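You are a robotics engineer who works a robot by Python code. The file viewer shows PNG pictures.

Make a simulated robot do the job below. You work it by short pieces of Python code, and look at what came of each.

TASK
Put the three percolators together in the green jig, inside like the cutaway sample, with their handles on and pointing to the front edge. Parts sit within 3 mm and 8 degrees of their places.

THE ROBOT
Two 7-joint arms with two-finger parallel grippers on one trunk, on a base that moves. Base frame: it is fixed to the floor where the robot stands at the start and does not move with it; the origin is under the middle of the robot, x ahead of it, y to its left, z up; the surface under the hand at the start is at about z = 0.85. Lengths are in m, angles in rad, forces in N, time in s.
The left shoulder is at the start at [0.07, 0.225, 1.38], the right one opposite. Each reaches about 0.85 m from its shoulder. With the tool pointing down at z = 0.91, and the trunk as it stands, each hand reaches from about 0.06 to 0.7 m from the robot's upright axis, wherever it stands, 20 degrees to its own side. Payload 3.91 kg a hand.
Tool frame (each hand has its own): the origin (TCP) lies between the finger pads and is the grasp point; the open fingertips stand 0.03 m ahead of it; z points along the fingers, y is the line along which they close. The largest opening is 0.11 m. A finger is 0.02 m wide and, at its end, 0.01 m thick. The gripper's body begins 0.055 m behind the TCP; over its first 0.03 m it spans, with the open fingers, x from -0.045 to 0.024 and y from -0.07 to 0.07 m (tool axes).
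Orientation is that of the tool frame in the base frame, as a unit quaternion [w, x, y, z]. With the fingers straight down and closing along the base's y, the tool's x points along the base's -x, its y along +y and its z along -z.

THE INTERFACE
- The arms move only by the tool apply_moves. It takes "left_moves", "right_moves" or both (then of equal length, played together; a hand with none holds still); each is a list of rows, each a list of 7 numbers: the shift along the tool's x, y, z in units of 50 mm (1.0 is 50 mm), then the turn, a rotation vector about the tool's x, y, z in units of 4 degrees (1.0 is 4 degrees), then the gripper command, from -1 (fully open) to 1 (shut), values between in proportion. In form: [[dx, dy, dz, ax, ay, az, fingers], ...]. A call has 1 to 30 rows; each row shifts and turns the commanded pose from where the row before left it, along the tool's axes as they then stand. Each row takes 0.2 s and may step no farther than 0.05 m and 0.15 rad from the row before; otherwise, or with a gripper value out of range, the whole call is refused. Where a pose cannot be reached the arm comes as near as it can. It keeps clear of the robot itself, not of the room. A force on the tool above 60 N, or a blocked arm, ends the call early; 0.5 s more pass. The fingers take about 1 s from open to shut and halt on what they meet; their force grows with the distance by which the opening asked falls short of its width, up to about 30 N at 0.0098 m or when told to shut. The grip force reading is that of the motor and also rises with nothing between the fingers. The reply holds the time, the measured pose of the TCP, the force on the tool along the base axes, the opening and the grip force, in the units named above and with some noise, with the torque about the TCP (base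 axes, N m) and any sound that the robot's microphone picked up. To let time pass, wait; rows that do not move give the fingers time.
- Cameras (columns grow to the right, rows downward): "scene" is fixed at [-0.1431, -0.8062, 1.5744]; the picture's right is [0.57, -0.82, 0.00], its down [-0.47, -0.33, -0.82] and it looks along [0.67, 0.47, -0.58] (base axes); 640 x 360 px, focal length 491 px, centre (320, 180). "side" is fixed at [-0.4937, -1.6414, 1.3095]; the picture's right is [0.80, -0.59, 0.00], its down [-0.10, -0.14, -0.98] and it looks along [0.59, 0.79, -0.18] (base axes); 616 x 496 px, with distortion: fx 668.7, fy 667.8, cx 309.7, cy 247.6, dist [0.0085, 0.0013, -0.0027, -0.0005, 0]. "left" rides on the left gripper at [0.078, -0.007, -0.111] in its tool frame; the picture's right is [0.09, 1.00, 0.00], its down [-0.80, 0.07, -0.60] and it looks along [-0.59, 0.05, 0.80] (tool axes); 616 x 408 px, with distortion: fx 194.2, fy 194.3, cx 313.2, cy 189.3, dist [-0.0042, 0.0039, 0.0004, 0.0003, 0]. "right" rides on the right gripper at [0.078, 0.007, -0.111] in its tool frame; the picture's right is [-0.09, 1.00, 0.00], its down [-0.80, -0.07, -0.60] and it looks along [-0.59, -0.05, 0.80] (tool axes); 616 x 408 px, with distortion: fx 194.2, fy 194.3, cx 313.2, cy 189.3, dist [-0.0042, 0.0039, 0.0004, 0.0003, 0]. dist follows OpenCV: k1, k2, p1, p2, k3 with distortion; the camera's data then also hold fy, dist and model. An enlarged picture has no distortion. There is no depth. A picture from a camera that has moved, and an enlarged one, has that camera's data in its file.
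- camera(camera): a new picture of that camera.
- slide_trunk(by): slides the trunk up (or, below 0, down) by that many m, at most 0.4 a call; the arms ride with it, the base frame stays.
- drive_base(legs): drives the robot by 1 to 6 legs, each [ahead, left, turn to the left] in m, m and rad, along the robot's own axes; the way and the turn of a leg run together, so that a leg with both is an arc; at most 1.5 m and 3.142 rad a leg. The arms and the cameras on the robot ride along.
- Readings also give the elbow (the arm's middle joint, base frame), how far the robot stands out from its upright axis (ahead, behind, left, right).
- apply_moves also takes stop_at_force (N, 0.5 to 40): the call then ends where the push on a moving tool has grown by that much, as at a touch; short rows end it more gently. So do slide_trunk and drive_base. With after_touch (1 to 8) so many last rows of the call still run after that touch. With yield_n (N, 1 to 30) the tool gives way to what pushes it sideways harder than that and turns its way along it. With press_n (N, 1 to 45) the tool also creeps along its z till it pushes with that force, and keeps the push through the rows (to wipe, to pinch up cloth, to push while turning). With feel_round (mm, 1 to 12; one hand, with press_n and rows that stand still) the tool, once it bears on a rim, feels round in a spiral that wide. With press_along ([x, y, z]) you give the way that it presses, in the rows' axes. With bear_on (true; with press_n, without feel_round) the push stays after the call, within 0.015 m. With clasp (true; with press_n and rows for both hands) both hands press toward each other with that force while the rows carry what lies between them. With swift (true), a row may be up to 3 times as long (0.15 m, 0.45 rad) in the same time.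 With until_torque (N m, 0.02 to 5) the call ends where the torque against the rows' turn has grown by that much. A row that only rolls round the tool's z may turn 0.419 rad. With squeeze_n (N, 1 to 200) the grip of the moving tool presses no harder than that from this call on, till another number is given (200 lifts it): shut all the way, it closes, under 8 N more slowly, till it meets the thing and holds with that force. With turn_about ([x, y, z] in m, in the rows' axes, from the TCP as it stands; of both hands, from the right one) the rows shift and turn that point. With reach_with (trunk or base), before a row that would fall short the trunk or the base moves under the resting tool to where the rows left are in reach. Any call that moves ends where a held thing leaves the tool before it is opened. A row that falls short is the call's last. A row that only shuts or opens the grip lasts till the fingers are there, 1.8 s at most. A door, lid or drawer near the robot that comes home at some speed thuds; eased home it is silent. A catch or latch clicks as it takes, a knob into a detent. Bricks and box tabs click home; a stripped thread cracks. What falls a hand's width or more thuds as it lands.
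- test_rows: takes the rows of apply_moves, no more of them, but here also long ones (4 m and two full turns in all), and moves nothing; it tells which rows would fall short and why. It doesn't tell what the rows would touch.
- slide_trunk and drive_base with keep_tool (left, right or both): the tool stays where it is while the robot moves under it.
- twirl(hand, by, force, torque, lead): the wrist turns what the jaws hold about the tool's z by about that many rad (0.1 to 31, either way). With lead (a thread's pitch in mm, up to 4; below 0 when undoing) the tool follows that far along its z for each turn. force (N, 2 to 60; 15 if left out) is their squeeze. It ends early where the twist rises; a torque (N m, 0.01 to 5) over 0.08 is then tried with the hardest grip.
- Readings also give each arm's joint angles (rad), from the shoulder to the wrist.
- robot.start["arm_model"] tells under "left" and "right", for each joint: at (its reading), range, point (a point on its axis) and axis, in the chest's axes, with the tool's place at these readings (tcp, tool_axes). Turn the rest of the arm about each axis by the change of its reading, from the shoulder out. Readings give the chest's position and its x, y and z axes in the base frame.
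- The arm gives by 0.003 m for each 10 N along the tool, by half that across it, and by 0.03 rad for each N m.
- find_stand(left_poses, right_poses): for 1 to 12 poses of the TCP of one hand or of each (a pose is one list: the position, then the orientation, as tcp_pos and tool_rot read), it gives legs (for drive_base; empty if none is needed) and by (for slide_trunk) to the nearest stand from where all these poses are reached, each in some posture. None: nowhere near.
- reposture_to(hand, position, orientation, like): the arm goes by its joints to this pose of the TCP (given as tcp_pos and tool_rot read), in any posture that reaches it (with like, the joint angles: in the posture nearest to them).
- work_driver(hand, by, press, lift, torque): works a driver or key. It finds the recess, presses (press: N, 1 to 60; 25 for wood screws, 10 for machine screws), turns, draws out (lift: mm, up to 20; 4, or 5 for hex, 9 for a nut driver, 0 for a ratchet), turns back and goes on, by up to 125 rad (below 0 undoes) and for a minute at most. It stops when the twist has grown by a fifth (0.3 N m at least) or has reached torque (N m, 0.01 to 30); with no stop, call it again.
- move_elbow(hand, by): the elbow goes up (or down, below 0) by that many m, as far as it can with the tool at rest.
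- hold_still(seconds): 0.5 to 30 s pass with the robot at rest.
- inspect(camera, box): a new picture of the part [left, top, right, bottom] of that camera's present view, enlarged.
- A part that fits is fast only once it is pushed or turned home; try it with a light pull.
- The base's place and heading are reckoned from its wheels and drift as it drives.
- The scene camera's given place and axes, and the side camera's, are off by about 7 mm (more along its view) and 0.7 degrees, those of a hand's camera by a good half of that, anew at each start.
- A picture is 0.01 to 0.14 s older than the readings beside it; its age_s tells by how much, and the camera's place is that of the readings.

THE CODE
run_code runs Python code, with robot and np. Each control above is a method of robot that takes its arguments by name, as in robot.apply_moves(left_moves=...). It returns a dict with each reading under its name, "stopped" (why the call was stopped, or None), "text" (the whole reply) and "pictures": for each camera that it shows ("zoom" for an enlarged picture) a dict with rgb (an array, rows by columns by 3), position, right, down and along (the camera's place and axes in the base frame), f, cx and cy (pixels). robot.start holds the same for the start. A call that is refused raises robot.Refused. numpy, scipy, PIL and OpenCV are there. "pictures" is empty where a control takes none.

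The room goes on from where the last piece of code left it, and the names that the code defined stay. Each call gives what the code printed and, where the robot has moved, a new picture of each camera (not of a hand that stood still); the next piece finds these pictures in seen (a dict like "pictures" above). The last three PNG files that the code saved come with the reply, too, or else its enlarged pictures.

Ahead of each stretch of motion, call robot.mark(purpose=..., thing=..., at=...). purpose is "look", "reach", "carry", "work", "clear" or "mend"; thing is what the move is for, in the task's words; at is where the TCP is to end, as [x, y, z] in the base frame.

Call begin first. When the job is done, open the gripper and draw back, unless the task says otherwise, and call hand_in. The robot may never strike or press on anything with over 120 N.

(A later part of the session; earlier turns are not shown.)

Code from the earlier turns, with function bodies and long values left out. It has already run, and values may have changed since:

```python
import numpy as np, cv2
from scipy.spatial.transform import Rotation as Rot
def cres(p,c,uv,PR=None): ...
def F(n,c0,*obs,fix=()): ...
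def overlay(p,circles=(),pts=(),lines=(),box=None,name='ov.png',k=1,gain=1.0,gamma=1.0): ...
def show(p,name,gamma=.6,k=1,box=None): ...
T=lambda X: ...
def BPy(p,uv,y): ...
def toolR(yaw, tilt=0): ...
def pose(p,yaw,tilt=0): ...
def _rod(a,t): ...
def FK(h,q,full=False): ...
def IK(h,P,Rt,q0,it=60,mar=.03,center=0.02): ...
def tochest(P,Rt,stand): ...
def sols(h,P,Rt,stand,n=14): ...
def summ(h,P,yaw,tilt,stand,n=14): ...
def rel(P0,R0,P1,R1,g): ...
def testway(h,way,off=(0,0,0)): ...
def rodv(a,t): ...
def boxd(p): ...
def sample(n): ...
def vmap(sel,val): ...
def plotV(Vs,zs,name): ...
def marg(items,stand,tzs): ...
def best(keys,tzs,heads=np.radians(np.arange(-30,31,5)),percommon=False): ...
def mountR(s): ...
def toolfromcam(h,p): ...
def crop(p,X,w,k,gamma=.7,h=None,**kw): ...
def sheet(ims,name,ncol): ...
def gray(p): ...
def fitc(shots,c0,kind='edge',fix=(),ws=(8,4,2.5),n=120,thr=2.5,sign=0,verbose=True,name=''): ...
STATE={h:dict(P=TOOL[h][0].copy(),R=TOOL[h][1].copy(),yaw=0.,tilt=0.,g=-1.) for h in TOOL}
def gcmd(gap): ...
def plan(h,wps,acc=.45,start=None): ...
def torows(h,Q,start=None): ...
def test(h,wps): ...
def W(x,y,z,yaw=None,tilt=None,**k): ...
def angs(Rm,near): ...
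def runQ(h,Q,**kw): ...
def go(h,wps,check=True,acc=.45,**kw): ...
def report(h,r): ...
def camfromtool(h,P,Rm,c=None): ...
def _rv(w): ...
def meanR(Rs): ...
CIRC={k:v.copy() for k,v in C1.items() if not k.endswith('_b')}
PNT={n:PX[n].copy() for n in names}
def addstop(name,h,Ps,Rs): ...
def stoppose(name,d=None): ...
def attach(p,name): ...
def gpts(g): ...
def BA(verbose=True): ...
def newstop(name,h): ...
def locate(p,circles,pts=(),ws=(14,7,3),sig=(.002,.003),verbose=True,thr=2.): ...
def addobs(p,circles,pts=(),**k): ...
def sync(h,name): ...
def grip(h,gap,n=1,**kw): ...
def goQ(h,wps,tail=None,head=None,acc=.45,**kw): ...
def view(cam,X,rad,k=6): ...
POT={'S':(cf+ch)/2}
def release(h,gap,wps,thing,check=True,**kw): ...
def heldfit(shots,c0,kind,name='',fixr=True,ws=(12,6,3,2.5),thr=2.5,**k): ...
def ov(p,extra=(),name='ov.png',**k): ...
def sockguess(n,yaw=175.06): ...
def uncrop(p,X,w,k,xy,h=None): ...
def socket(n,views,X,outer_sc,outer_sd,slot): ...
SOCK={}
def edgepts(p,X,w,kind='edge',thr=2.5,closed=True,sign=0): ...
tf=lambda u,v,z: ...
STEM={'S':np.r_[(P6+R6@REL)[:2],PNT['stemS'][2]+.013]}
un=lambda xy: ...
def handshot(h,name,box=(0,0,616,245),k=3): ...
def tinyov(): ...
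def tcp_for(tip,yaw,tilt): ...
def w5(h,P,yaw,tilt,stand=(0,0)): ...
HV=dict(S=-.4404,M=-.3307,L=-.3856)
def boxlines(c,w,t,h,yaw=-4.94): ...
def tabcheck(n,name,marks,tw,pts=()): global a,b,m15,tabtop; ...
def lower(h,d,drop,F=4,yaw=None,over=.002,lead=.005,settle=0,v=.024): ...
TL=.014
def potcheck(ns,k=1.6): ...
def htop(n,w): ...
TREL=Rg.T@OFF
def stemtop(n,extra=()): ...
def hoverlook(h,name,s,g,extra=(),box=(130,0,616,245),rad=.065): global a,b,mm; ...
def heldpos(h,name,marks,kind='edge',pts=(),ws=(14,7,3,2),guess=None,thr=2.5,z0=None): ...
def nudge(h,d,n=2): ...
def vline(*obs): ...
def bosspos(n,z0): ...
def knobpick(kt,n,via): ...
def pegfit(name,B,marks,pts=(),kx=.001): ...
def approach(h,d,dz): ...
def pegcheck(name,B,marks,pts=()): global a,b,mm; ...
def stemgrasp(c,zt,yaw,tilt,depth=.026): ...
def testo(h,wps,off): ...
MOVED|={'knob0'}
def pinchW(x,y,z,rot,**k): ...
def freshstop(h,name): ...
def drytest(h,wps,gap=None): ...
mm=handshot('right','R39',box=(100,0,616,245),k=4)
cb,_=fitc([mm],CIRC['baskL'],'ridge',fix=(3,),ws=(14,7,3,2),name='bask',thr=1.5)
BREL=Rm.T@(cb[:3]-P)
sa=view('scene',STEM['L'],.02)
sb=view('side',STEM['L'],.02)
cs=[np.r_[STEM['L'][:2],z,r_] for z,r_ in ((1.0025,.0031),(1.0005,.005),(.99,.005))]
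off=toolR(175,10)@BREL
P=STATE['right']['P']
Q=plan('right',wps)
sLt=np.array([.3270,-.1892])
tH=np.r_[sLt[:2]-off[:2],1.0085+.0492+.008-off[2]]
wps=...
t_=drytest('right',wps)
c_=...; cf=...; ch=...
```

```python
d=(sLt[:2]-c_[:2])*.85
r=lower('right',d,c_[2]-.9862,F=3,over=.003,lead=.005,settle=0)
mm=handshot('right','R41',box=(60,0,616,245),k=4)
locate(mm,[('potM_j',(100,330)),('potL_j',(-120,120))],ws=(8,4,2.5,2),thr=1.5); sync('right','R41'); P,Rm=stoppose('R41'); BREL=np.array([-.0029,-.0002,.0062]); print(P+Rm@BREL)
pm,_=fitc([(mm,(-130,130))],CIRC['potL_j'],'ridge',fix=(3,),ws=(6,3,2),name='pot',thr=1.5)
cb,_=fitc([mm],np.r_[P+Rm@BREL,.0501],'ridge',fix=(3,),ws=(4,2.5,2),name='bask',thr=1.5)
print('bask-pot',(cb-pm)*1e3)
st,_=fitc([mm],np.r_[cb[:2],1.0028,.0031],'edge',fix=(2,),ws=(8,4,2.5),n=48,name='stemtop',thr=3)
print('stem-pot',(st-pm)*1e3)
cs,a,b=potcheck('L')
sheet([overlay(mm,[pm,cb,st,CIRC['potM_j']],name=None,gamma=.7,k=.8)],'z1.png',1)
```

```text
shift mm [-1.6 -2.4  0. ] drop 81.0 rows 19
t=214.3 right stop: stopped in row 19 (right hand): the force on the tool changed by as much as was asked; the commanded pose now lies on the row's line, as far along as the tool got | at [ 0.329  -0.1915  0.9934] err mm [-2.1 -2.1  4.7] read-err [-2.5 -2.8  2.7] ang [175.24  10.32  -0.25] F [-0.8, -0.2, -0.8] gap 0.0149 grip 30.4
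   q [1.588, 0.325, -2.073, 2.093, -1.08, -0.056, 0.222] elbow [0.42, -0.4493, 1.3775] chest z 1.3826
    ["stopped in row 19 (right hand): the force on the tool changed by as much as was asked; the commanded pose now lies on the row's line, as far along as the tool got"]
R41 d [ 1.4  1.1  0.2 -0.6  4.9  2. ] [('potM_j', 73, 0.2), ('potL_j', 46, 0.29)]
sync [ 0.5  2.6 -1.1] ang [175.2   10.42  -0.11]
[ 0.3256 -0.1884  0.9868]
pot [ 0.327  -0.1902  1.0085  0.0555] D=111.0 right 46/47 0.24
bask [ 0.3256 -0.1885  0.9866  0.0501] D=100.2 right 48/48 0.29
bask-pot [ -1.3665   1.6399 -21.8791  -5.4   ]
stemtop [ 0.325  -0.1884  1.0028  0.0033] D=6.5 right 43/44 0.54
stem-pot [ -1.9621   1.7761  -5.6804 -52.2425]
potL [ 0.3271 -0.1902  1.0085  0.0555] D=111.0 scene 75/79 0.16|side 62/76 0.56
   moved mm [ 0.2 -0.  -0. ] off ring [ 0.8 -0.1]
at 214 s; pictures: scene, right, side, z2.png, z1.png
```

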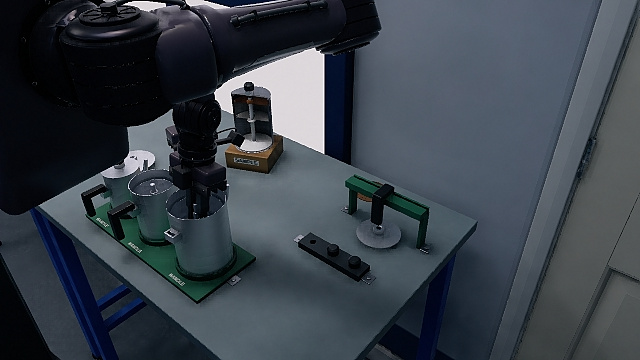

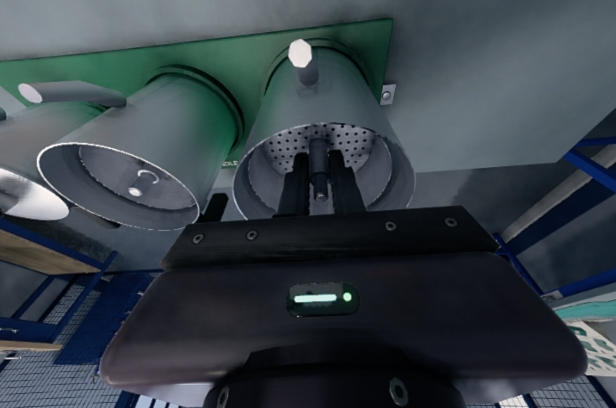

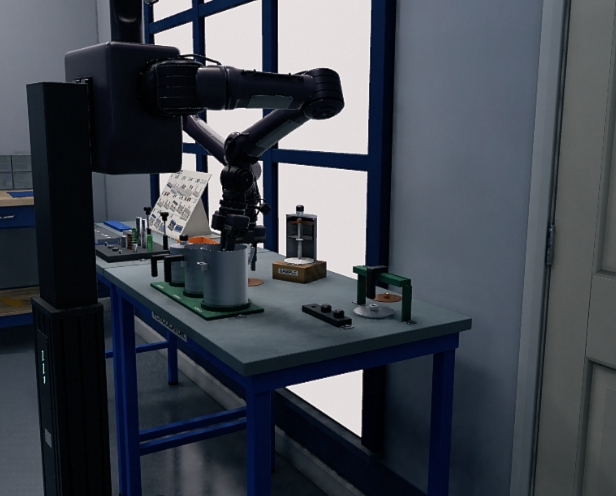

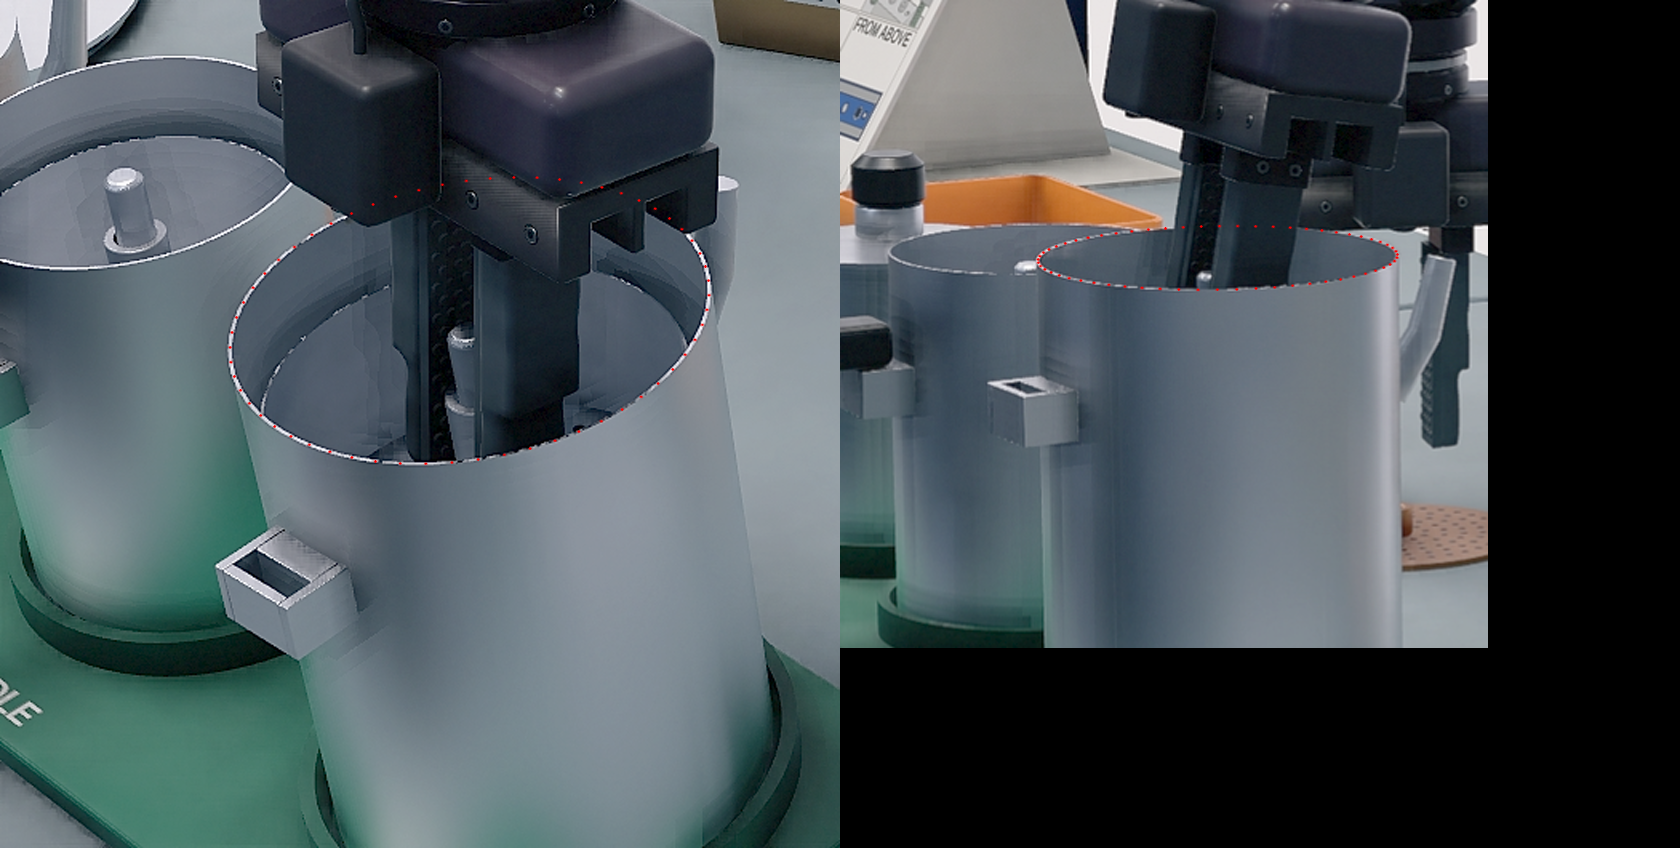

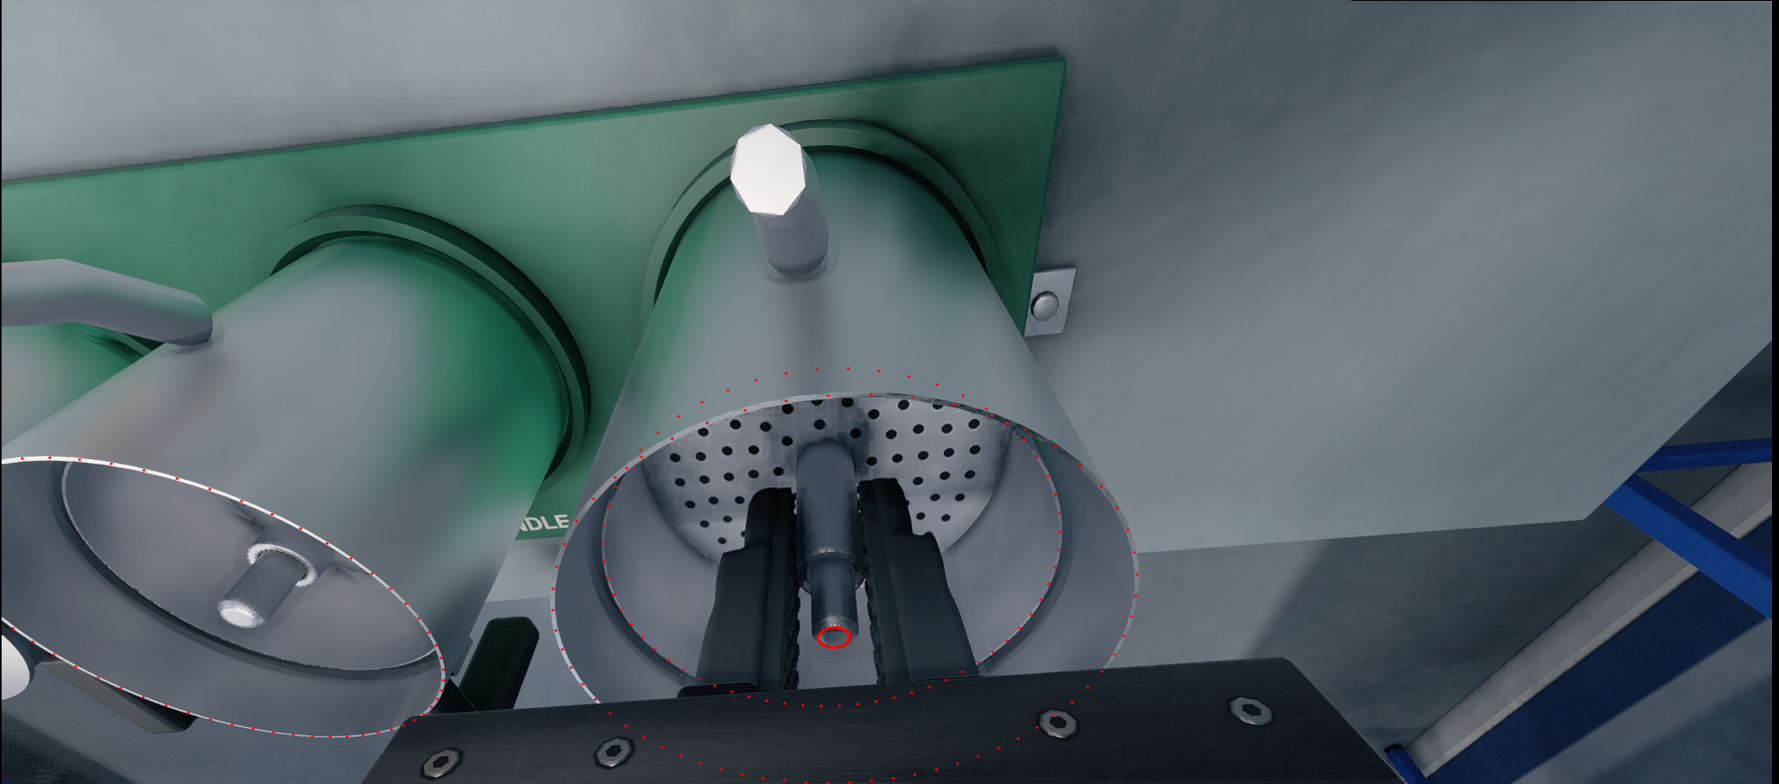

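```python
r=nudge('right',[.0013,-.0016,0],n=2)
def baskcheck(name):
    global mm,pm,cb,st
    mm=handshot('right',name,box=(60,0,616,245),k=4)
    locate(mm,[('potM_j',(100,330)),('potL_j',(-120,120))],ws=(8,4,2.5,2),thr=1.5); sync('right',name); P,Rm=stoppose(name); print(P+Rm@BREL)
    pm,_=fitc([(mm,(-130,130))],CIRC['potL_j'],'ridge',fix=(3,),ws=(6,3,2),name='pot',thr=1.5)
    cb,_=fitc([mm],np.r_[P+Rm@BREL,.0501],'ridge',fix=(3,),ws=(4,2.5,2),name='bask',thr=1.5)
    print('bask-pot',(cb-pm)*1e3)
    st,_=fitc([mm],np.r_[cb[:2],1.0028,.0031],'edge',fix=(2,),ws=(8,4,2.5),n=48,name='stemtop',thr=3)
    print('stem-pot',(st-pm)*1e3)
    sa=view('scene',st[:3],.02)
    sheet([crop(mm,st[:3]-[0,0,.01],90,3.3,circles=[st,np.r_[cb[:2],cb[2]-.0023,.00765]]),crop(sa,st[:3],50,6,circles=[st,np.r_[st[:2],st[2]-.002,.005],np.r_[cb[:2],cb[2]-.0023,.00765]],gamma=.6)],'z1.png',2)
baskcheck('R42')
```

```text
t=214.8 right stop: None | at [ 0.3297 -0.1933  0.9933] err mm [-1.1 -2.8  1. ] read-err [ 0.2 -2.2  0.2] ang [175.18  10.26  -0.16] F [-1.3, 0.6, -1.2] gap 0.0149 grip 30.0
   q [1.59, 0.332, -2.073, 2.093, -1.08, -0.054, 0.215] elbow [0.4175, -0.4519, 1.3758] chest z 1.3827
R42 d [ 1.2  0.6 -0.   0.2  4.1  2.1] [('potM_j', 73, 0.21), ('potL_j', 49, 0.26)]
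sync [-0.  -0.1  0.2] ang [175.22  10.4   -0.13]
[ 0.3269 -0.1901  0.987 ]
pot [ 0.327  -0.1902  1.0085  0.0555] D=111.0 right 50/50 0.31
bask [ 0.3268 -0.1902  0.9868  0.0501] D=100.2 right 47/49 0.21
bask-pot [ -0.11    -0.0415 -21.6877  -5.4   ]
stemtop [ 0.326  -0.1902  1.0028  0.003 ] D=6.1 right 39/45 0.76
stem-pot [ -0.9743  -0.0122  -5.6986 -52.47  ]
at 215 s; pictures: scene, side, z1.png
```

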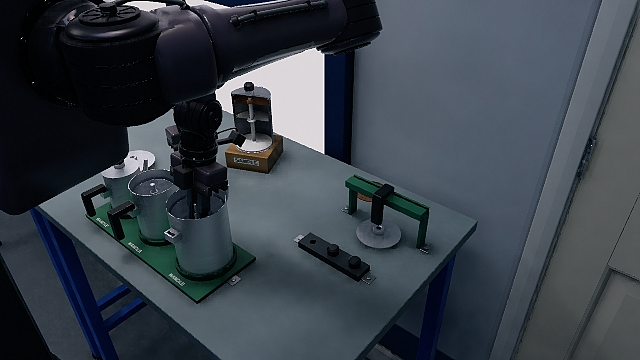

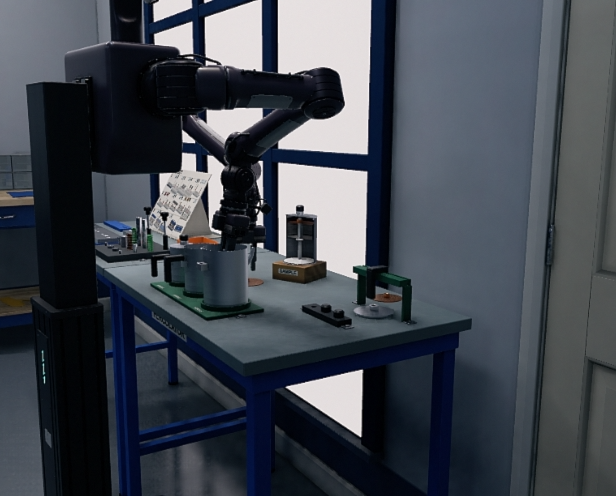

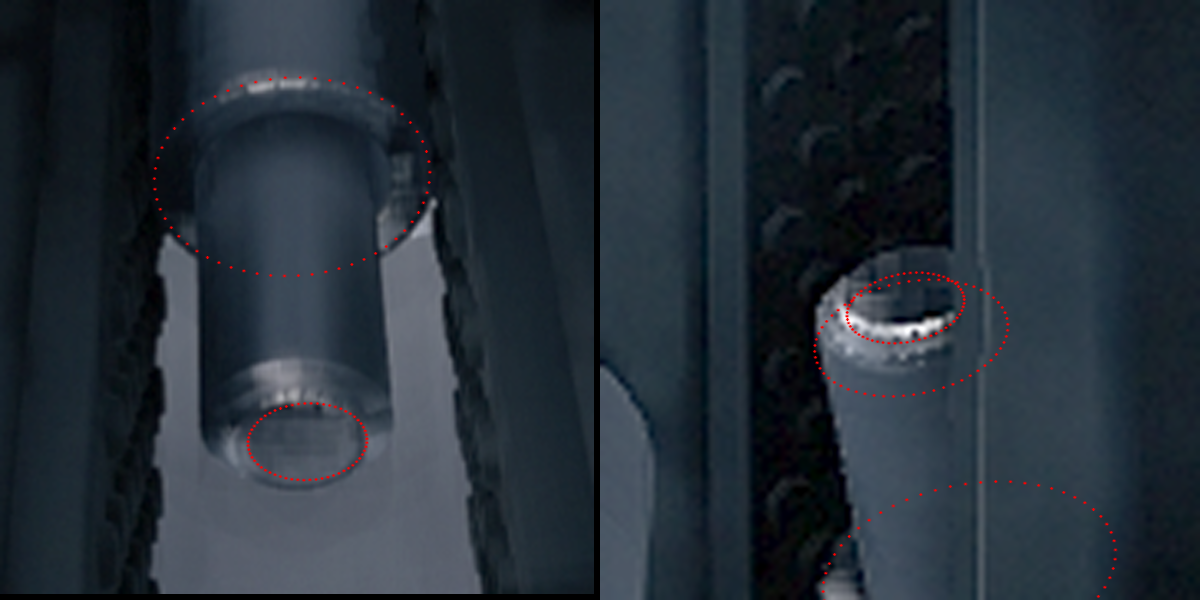

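```python
STEM['L']=np.r_[.3268,-.1897,1.0035]; CIRC['baskL_j']=cb.copy()
print(HV,SOCK,TREL,TL, list(PNT))
tHL=tcp_for(tf(.655,HV['L'],.956),175,8); print(tHL)
P=STATE['right']['P'].copy()
wps=[W(P[0],P[1],1.065,r=.02,v=.15),W(.47,-.32,1.06,175,8,r=.05),W(tHL[0],tHL[1],tHL[2]+.035,175,8,gap=.038)]
print(drytest('right',wps+[W(*tHL)]))
```

```text
{'S': -0.4404, 'M': -0.3307, 'L': -0.3856} {'S': array([0.2997, 0.0882, 0.9338]), 'M': array([ 0.2808, -0.0402,  0.9542]), 'L': array([ 0.2602, -0.1875,  0.9742])} [0.0105 0.     0.037 ] 0.014 ['spreadL', 'spreadS', 'lidL', 'lidS', 'lidM', 'baskL', 'baskS', 'baskM', 'stemS', 'stemM', 'spoutS', 'spoutM', 'spoutL', 'scrJR', 'scrJL', 'scrKL', 'scrKR', 'scrRL', 'scrRR', 'jigFL', 'jigBL', 'jigBR', 'jigFR', 'tabBR', 'tabFL']
[ 0.6228 -0.442   0.9857]
every row is in reach
at 215 s; pictures: scene, side
```

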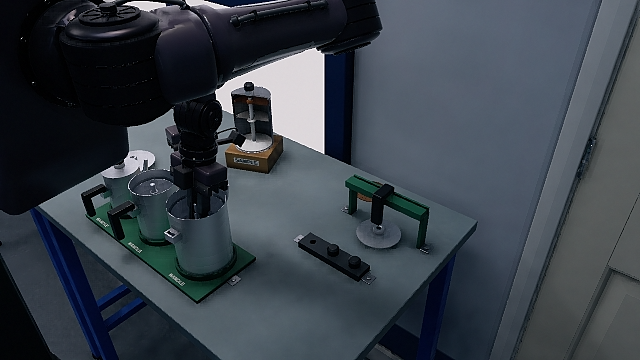

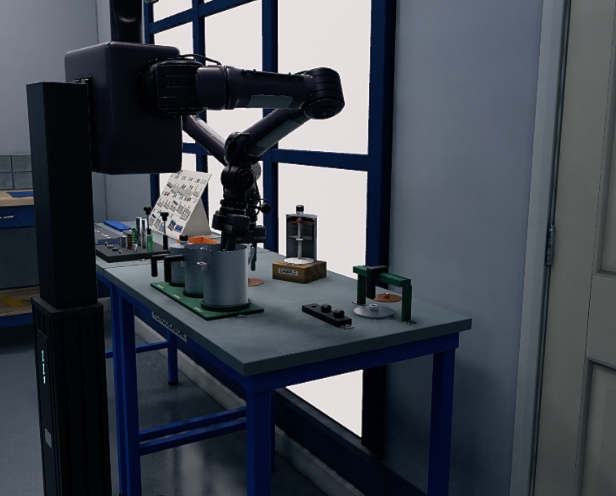

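```python
r=release('right',.028,wps,'large basket')
mm=handshot('right','R43',box=(100,0,616,245),k=4)
locate(mm,['lidM','knob1','knob2'],ws=(8,4,2.5,2),thr=1.5); sync('right','R43')
vL=HV['L']
def hbox(v,w=.024,u0=.605,u1=.672,z0=.952,z1=.968):
    q=lambda z:np.array([tf(u0,v-w/2,z),tf(u1,v-w/2,z),tf(u1,v+w/2,z),tf(u0,v+w/2,z),tf(u0,v-w/2,z)])
    return [q(z0),q(z1)]
sheet([overlay(mm,[CIRC['lidM'],CIRC['knob1'],CIRC['knob2']],name=None,gamma=.6,k=.9,lines=hbox(vL)+boxlines(tf(.6668,vL,.952-.014),.0175,.0052,.014))],'z1.png',1)
cs,a,b=potcheck('L'); c,a2=stemtop('L')
cb,_=fitc([(a,(-30,150))],CIRC['baskL_j'],'ridge',fix=(2,3),ws=(4,2.5,2),name='bask',thr=1.5)
```

```text
rows 14
t=219.3 right stop: None | at [ 0.6249 -0.4422  1.0192] err mm [ 2.1 -0.2 -1.5] read-err [ 2.  0. -2.] ang [175.3    7.92  -0.15] F [0.0, -0.2, -0.2] gap 0.0374 grip 0.0
   q [1.693, 0.534, -2.236, 1.098, -1.173, 0.445, -0.908] elbow [0.3975, -0.5092, 1.3988] chest z 1.3817
R43 d [ 1.7  0.3  0.4 -0.  -0.9 -1. ] [('lidM', 66, 0.14), ('knob1', 120, 0.48), ('knob2', 120, 0.57)]
sync [ 3.   2.  -1.7] ang [175.13   7.89  -0.14]
potL [ 0.3272 -0.1901  1.0085  0.0555] D=111.0 scene 119/119 0.28|side 93/106 0.56
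   moved mm [ 0.2  0.  -0. ] off ring [0.8 0. ]
stem L [ 0.3269 -0.1899  1.0023  0.0048] D=9.6 scene 42/43 0.56
   off pot [-0.   0.2]
bask [ 0.3265 -0.1911  0.9868  0.0501] D=100.2 scene 34/37 0.42
at 219 s; pictures: scene, right, side, z1.png, z2.png
```

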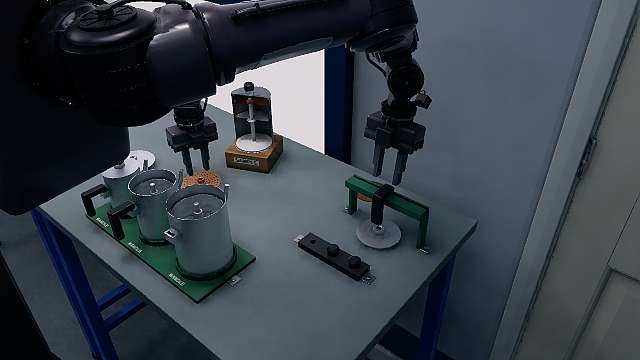

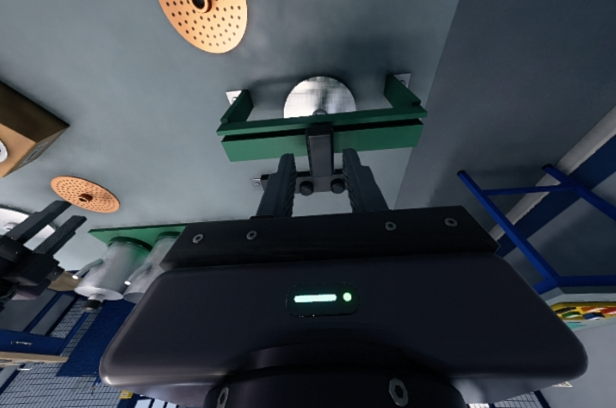

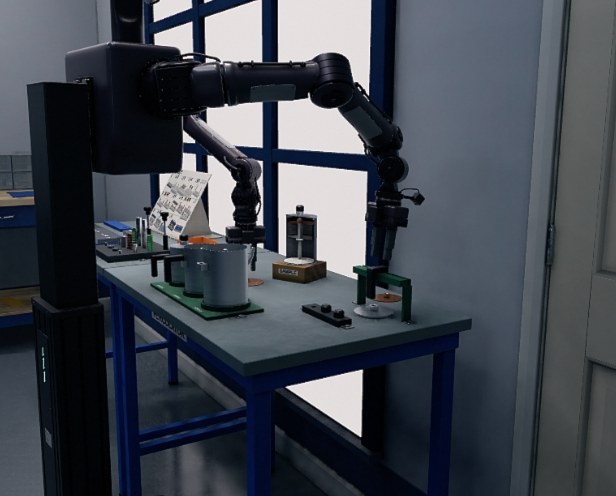

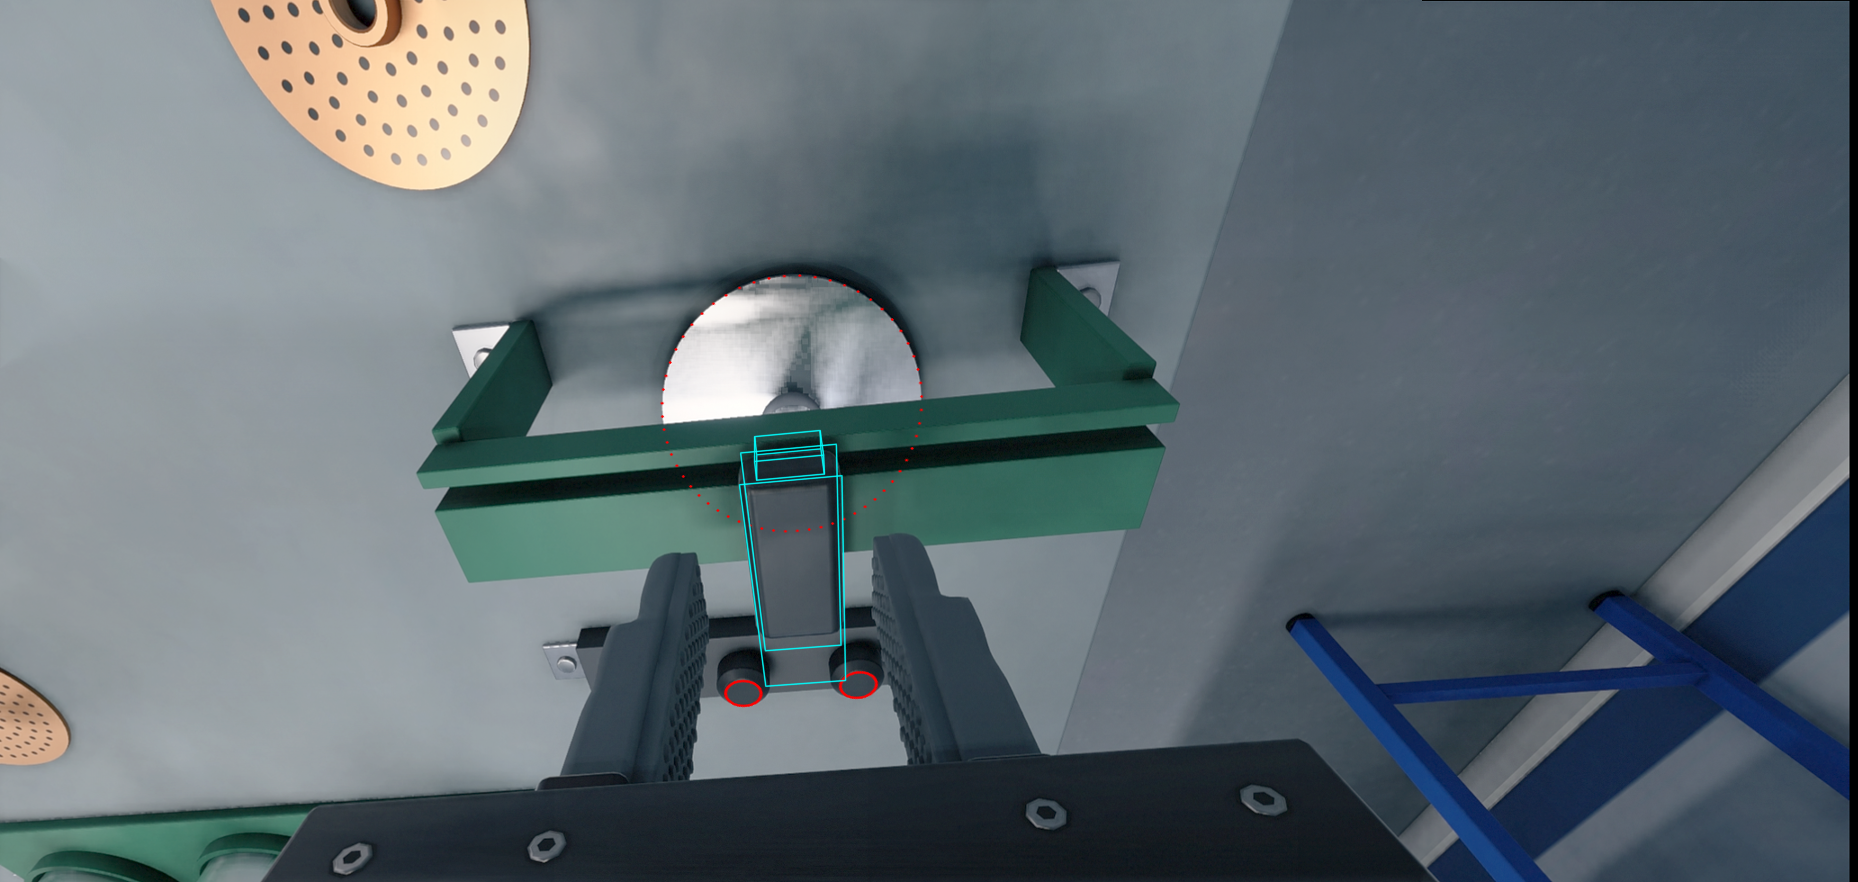

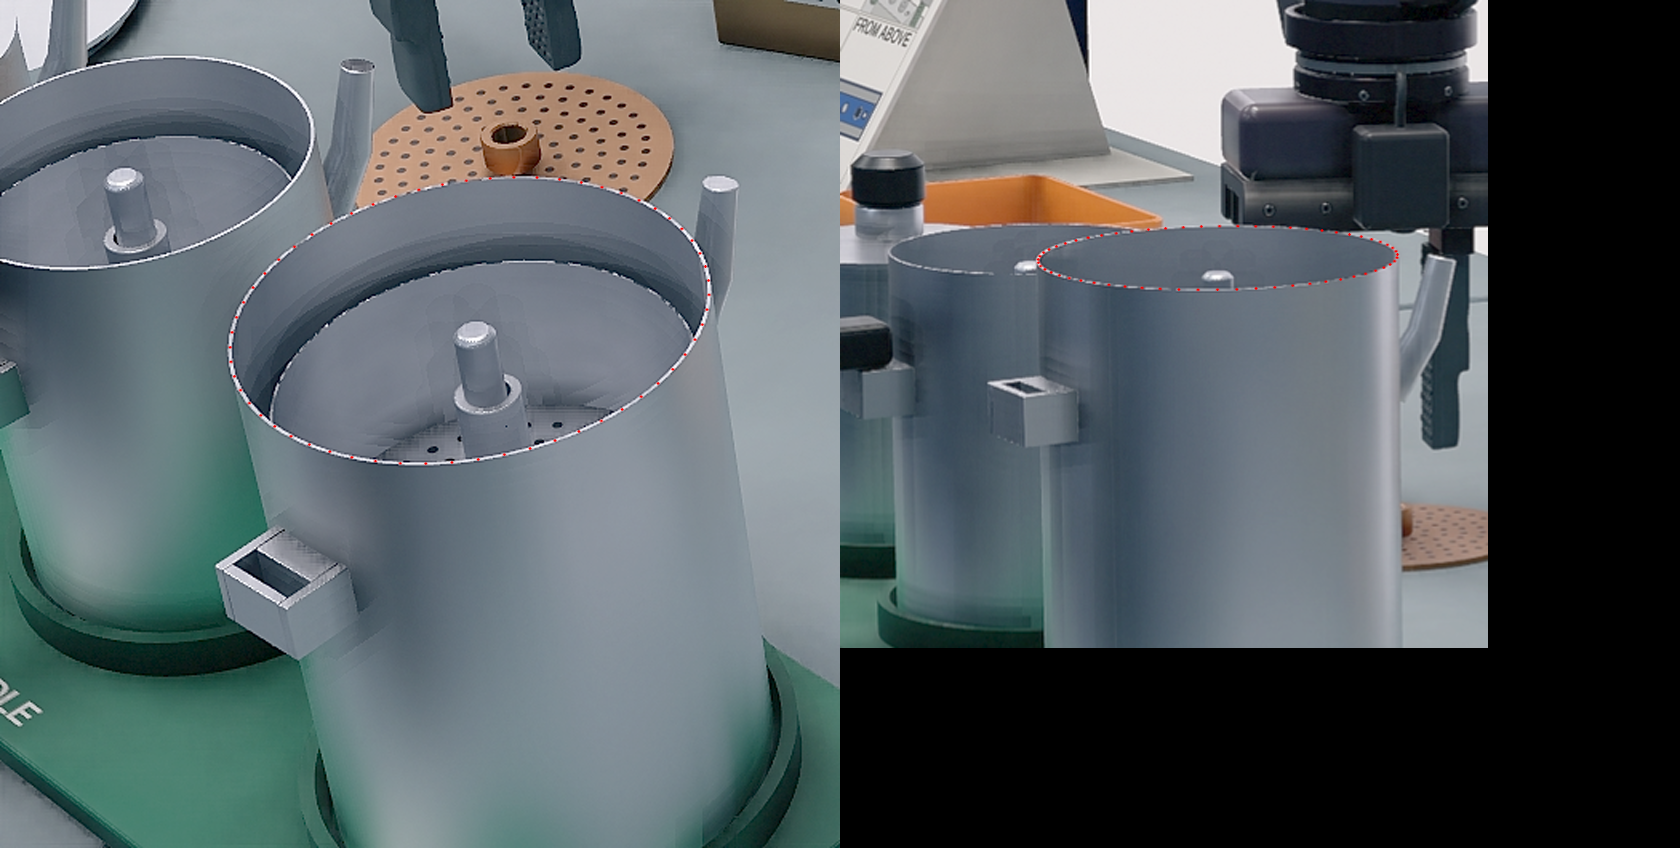

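```python
robot.mark(purpose='reach',thing='large handle',at=[float(x) for x in tHL])
r=goQ('right',[W(tHL[0]+.0007,tHL[1]+.0005,tHL[2],v=.1)],tail='shut')
mm=handshot('right','R44',box=(100,0,616,245),k=4)
locate(mm,['lidM'],ws=(8,4,2.5,2),thr=1.5)
P,Rm=stoppose('R44'); print(P,T(P),angs(Rm,175))
TREL=Rm.T@(tf(.6668,vL,.952)-P); print(TREL)
sa=view('scene',SOCK['L'],.025); sb=view('side',SOCK['L'],.025)
sheet([crop(mm,tf(.655,vL,.96),190,1.6,gamma=.6,lines=hbox(vL,u0=.618)+boxlines(tf(.6668,vL,.952-.014),.0175,.0052,.014))]+[crop(x,SOCK['L'],45,7,gamma=.5,lines=boxlines(SOCK['L'],.0175+.0018,.0068,0,yaw=-2.2)) for x in (sa,sb)],'z1.png',3)
```

```text
rows 4
t=220.6 right stop: stopped in row 3 (right hand): the force on the tool passed its limit at 86 N (the readings are from after the stop); the commanded pose is now the measured one | at [ 0.6197 -0.445   0.9854] err mm [-3.8 -3.5 -0.3] read-err [-3.  -3.3 -0.8] ang [175.32   7.89  -0.17] F [-0.8, 1.1, 2.1] gap 0.0376 grip 0.3
   q [1.583, 0.539, -2.159, 1.04, -1.169, 0.374, -0.946] elbow [0.3935, -0.5108, 1.3752] chest z 1.383
    ['stops so far: 1, the hardest at 86 N', 'stopped in row 3 (right hand): the force on the tool passed its limit at 86 N (the readings are from after the stop); the commanded pose is now the measured one']
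R44 d [ 1.3  1.   1.3  0.4  0.1 -0. ] [('lidM', 71, 0.12)]
[ 0.6207 -0.4421  0.9861] [ 0.6572 -0.3858  0.9861] (np.float64(175.16189625419625), np.float64(7.946756086756862), np.float64(-0.11674800238524666))
[ 0.0143 -0.0001  0.0325]
at 221 s; hardest force stop 86 N; pictures: scene, right, side, z1.png
```

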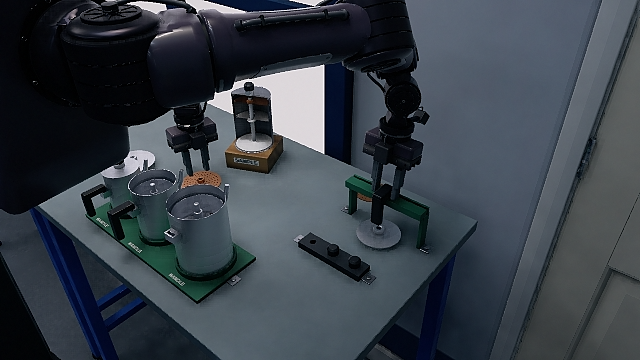

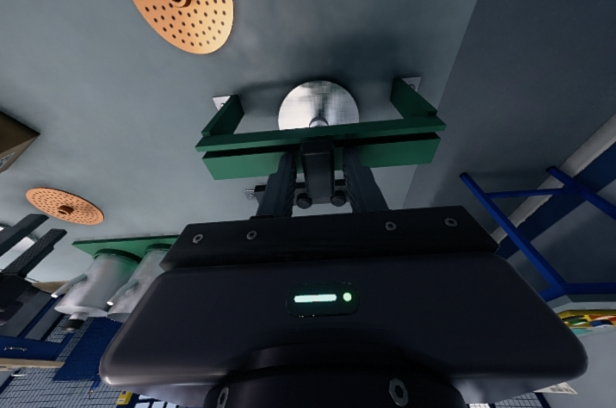

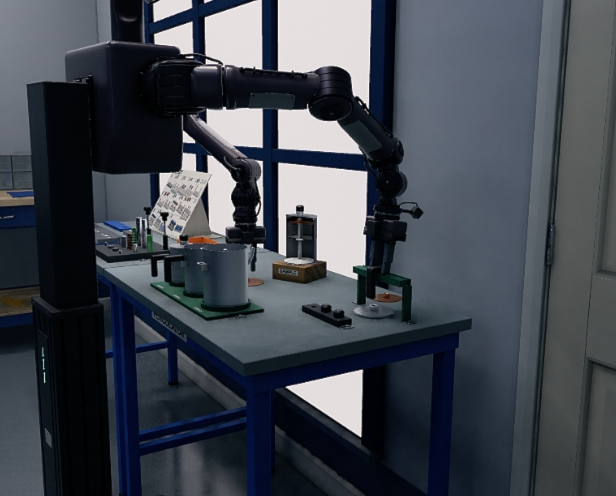

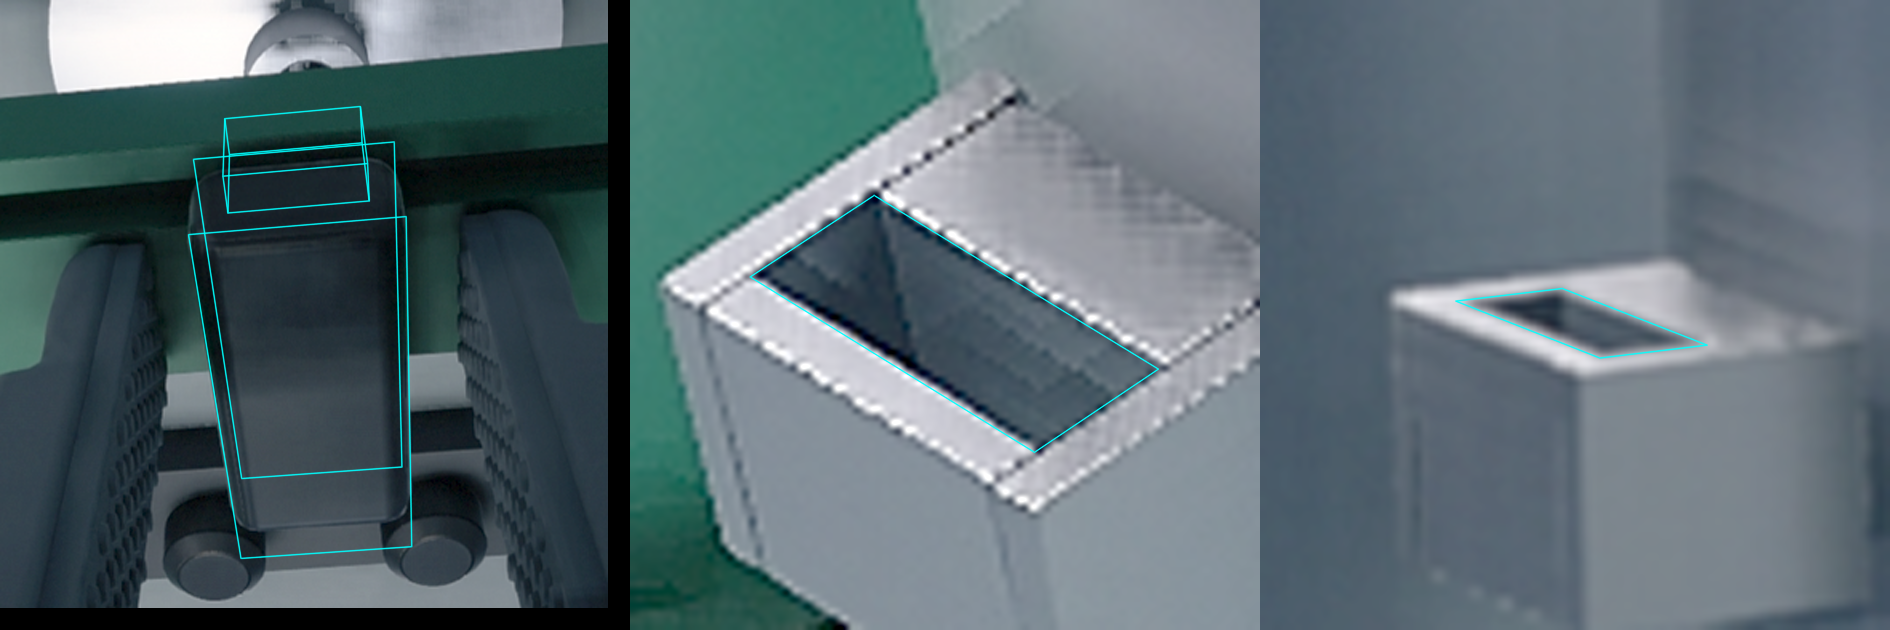

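```python
sync('right','R44')
P0=STATE['right']['P'].copy(); tg=P0+np.array([.0015,0,.0028])
robot.mark(purpose='mend',thing='large handle',at=[float(x) for x in tg])
s=STATE['right']
r=runQ('right',np.array([np.r_[tg,175,8,s['g']],np.r_[tg,175,8,1.]]))
mm=handshot('right','R45',box=(100,0,616,245),k=4)
locate(mm,['lidM'],ws=(8,4,2.5,2),thr=1.5); sync('right','R45')
P,Rm=stoppose('R45'); print(P,T(P),angs(Rm,175))
TREL=Rm.T@(tf(.6668,vL,.952)-P); print(TREL)
X=tf(.655,vL,.96); sa=view('scene',X,.04); sb=view('side',X,.04)
beam=[np.array([tf(.640,vL-.04,.952),tf(.640,vL+.04,.952)]),np.array([tf(.640,vL-.04,.9365),tf(.640,vL+.04,.9365)])]
sheet([crop(mm,X,190,1.6,gamma=.6,lines=hbox(vL,u0=.618)+beam)]+[crop(x,X,100,3,gamma=.5,lines=hbox(vL,u0=.618)+beam) for x in (sa,sb)],'z1.png',3)
```

```text
sync [1.  2.9 0.8] ang [175.16   7.95  -0.12]
t=221.3 right stop: None | at [ 0.6209 -0.4445  0.9868] err mm [-1.4 -2.4 -2.1] read-err [-1.  -1.8 -2. ] ang [175.22   7.92  -0.09] F [0.0, 0.6, -0.4] gap 0.0243 grip 29.1
   q [1.587, 0.536, -2.159, 1.038, -1.173, 0.377, -0.946] elbow [0.396, -0.5116, 1.3769] chest z 1.383
    ['stops so far: 1, the hardest at 86 N']
R45 d [ 1.5  1.   1.1 -0.1 -0.2 -0. ] [('lidM', 68, 0.11)]
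sync [-0.3  0.7 -1.3] ang [175.17   7.93  -0.07]
[ 0.6219 -0.4413  0.9877] [ 0.6582 -0.385   0.9877] (np.float64(175.16526477665622), np.float64(7.932743256873303), np.float64(-0.07194538038548717))
[0.0134 0.0007 0.0342]
at 221 s; pictures: scene, right, side, z1.png
```

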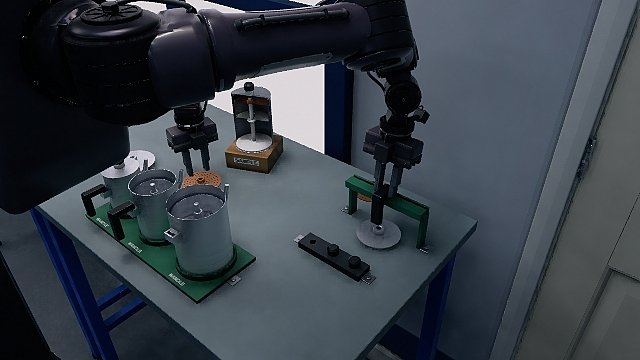

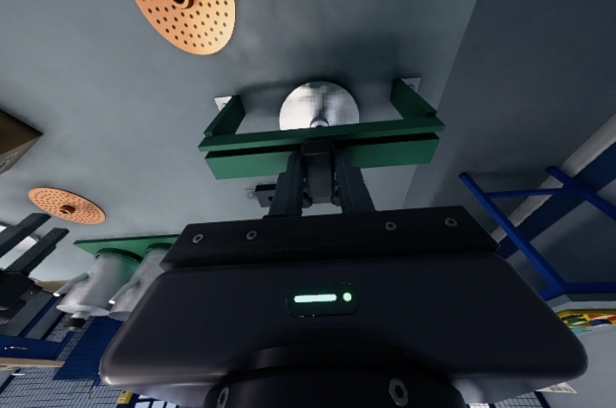

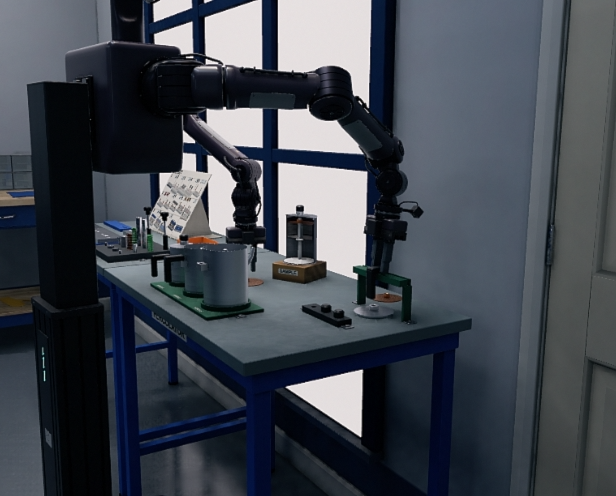

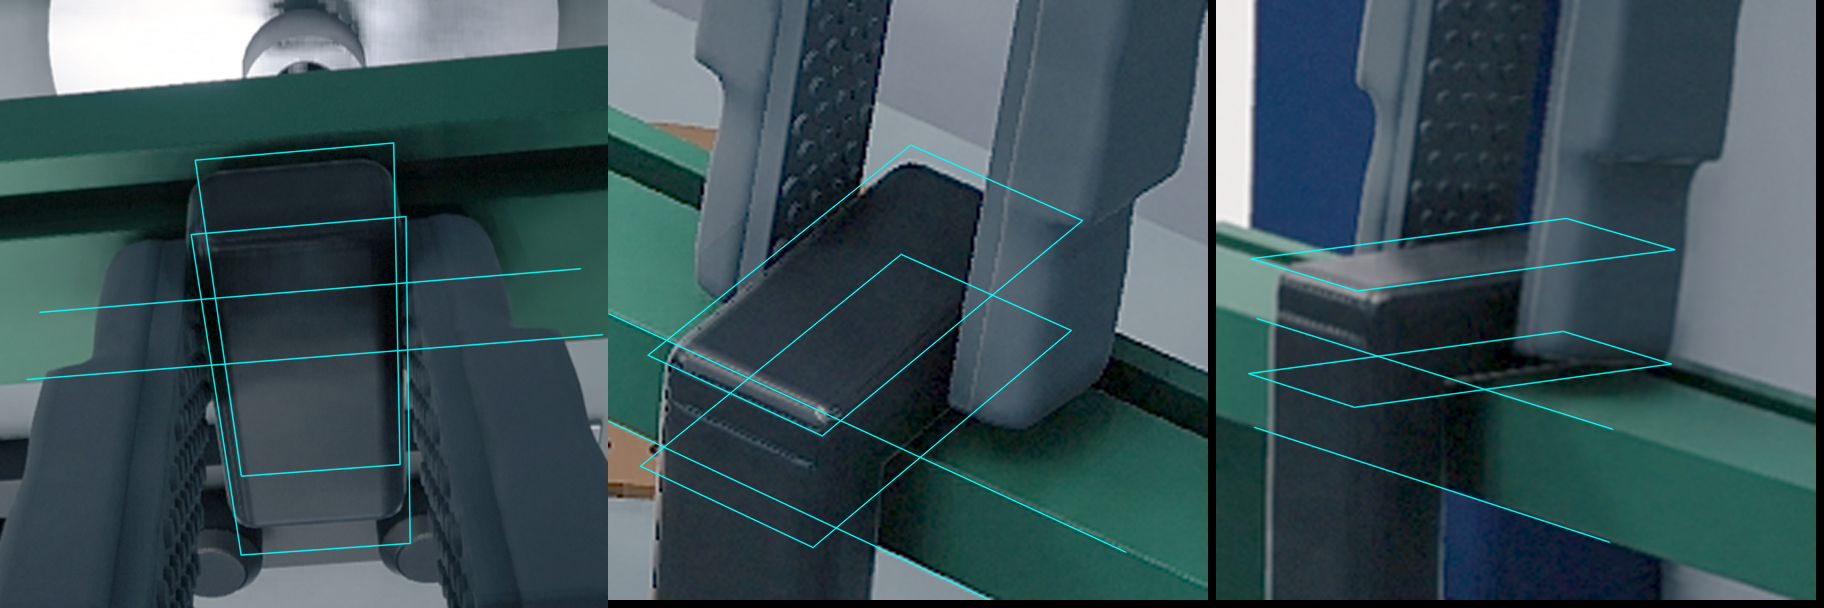

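```python
TREL=np.array([.0134,0,.0337]); yH=177.6
SOCK['L']=SOCK['L']+[.0001,.0001,0]
tS=SOCK['L']+[0,0,TL+.008]-toolR(yH,8)@TREL; print(tS)
P=STATE['right']['P'].copy()
wps=[W(P[0],P[1],P[2]+.03,r=.008,v=.08),W(.55,-.38,1.09,175,8,r=.04),W(.42,-.26,1.128,176,8,r=.04),W(tS[0]-.006,tS[1]-.002,1.125,yH,8,r=.018),W(tS[0]-.003,tS[1],tS[2]+.025,yH,8,r=.01,v=.12),W(*tS,yH,8,v=.05)]
t_=drytest('right',wps); print(t_); print(np.round(plan('right',wps),3))
if 'every row' in t_:
    robot.mark(purpose='carry',thing='large handle',at=[float(tS[0]),float(tS[1]),float(tS[2]-.022)])
    r=go('right',wps)
    def boxlines(c,w,t,h,yaw=-2.2):
        Rz=Rot.from_euler('z',yaw,degrees=True).as_matrix(); q=np.array([[-t/2,w/2,0],[t/2,w/2,0],[t/2,-w/2,0],[-t/2,-w/2,0],[-t/2,w/2,0]])@Rz.T+c
        return [q]+([q+[0,0,h]]+[np.array([x,x+[0,0,h]]) for x in q[:4]] if h else [])
    tabcheck('L','R46',['potL_j','potM_j'],.0175)
    sheet([overlay(m15,[CIRC['potL_j'],CIRC['potM_j']],name=None,gamma=.7,k=.8)],'z2.png',1)
```

```text
[ 0.2517 -0.1871  1.0314]
every row is in reach
[[  0.622  -0.441   1.    175.      8.      1.   ]
 [  0.621  -0.44    1.017 175.      8.      1.   ]
 [  0.603  -0.425   1.036 175.      8.      1.   ]
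 [  0.578  -0.404   1.062 175.      8.      1.   ]
 [  0.551  -0.38    1.085 175.047   8.      1.   ]
 [  0.521  -0.353   1.098 175.221   8.      1.   ]
 [  0.491  -0.325   1.107 175.455   8.      1.   ]
 [  0.46   -0.297   1.116 175.69    8.      1.   ]
 [  0.429  -0.27    1.124 175.939   8.      1.   ]
 [  0.392  -0.249   1.127 176.256   8.      1.   ]
 [  0.353  -0.233   1.127 176.615   8.      1.   ]
 [  0.314  -0.217   1.126 176.976   8.      1.   ]
 [  0.274  -0.201   1.125 177.336   8.      1.   ]
 [  0.247  -0.189   1.114 177.593   8.      1.   ]
 [  0.247  -0.188   1.09  177.6     8.      1.   ]
 [  0.248  -0.187   1.067 177.6     8.      1.   ]
 [  0.25   -0.187   1.05  177.6     8.      1.   ]
 [  0.251  -0.187   1.04  177.6     8.      1.   ]
 [  0.252  -0.187   1.031 177.6     8.      1.   ]]
rows 19
t=225.5 right stop: None | at [ 0.2507 -0.1916  1.0323] err mm [-1.  -4.5  0.8] read-err [-2.6 -3.   0.3] ang [177.73   7.77  -0.1 ] F [-0.3, -0.4, -0.8] gap 0.024 grip 29.9
   q [1.674, 0.201, -2.046, 2.363, -1.098, -0.131, 0.548] elbow [0.4227, -0.4139, 1.405] chest z 1.3837
    ['stops so far: 1, the hardest at 86 N']
R46 d [ 1.8  1.3  0.2 -0.   0.   0.1] [('potL_j', 59, 0.18)]
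sync [-0.7 -0.7  0.5] ang [177.64   7.86  -0.05]
tab-slot mm (u,v,z) [-0.56 -0.68  8.49]
at 226 s; pictures: scene, right, side, z1.png, z2.png
```

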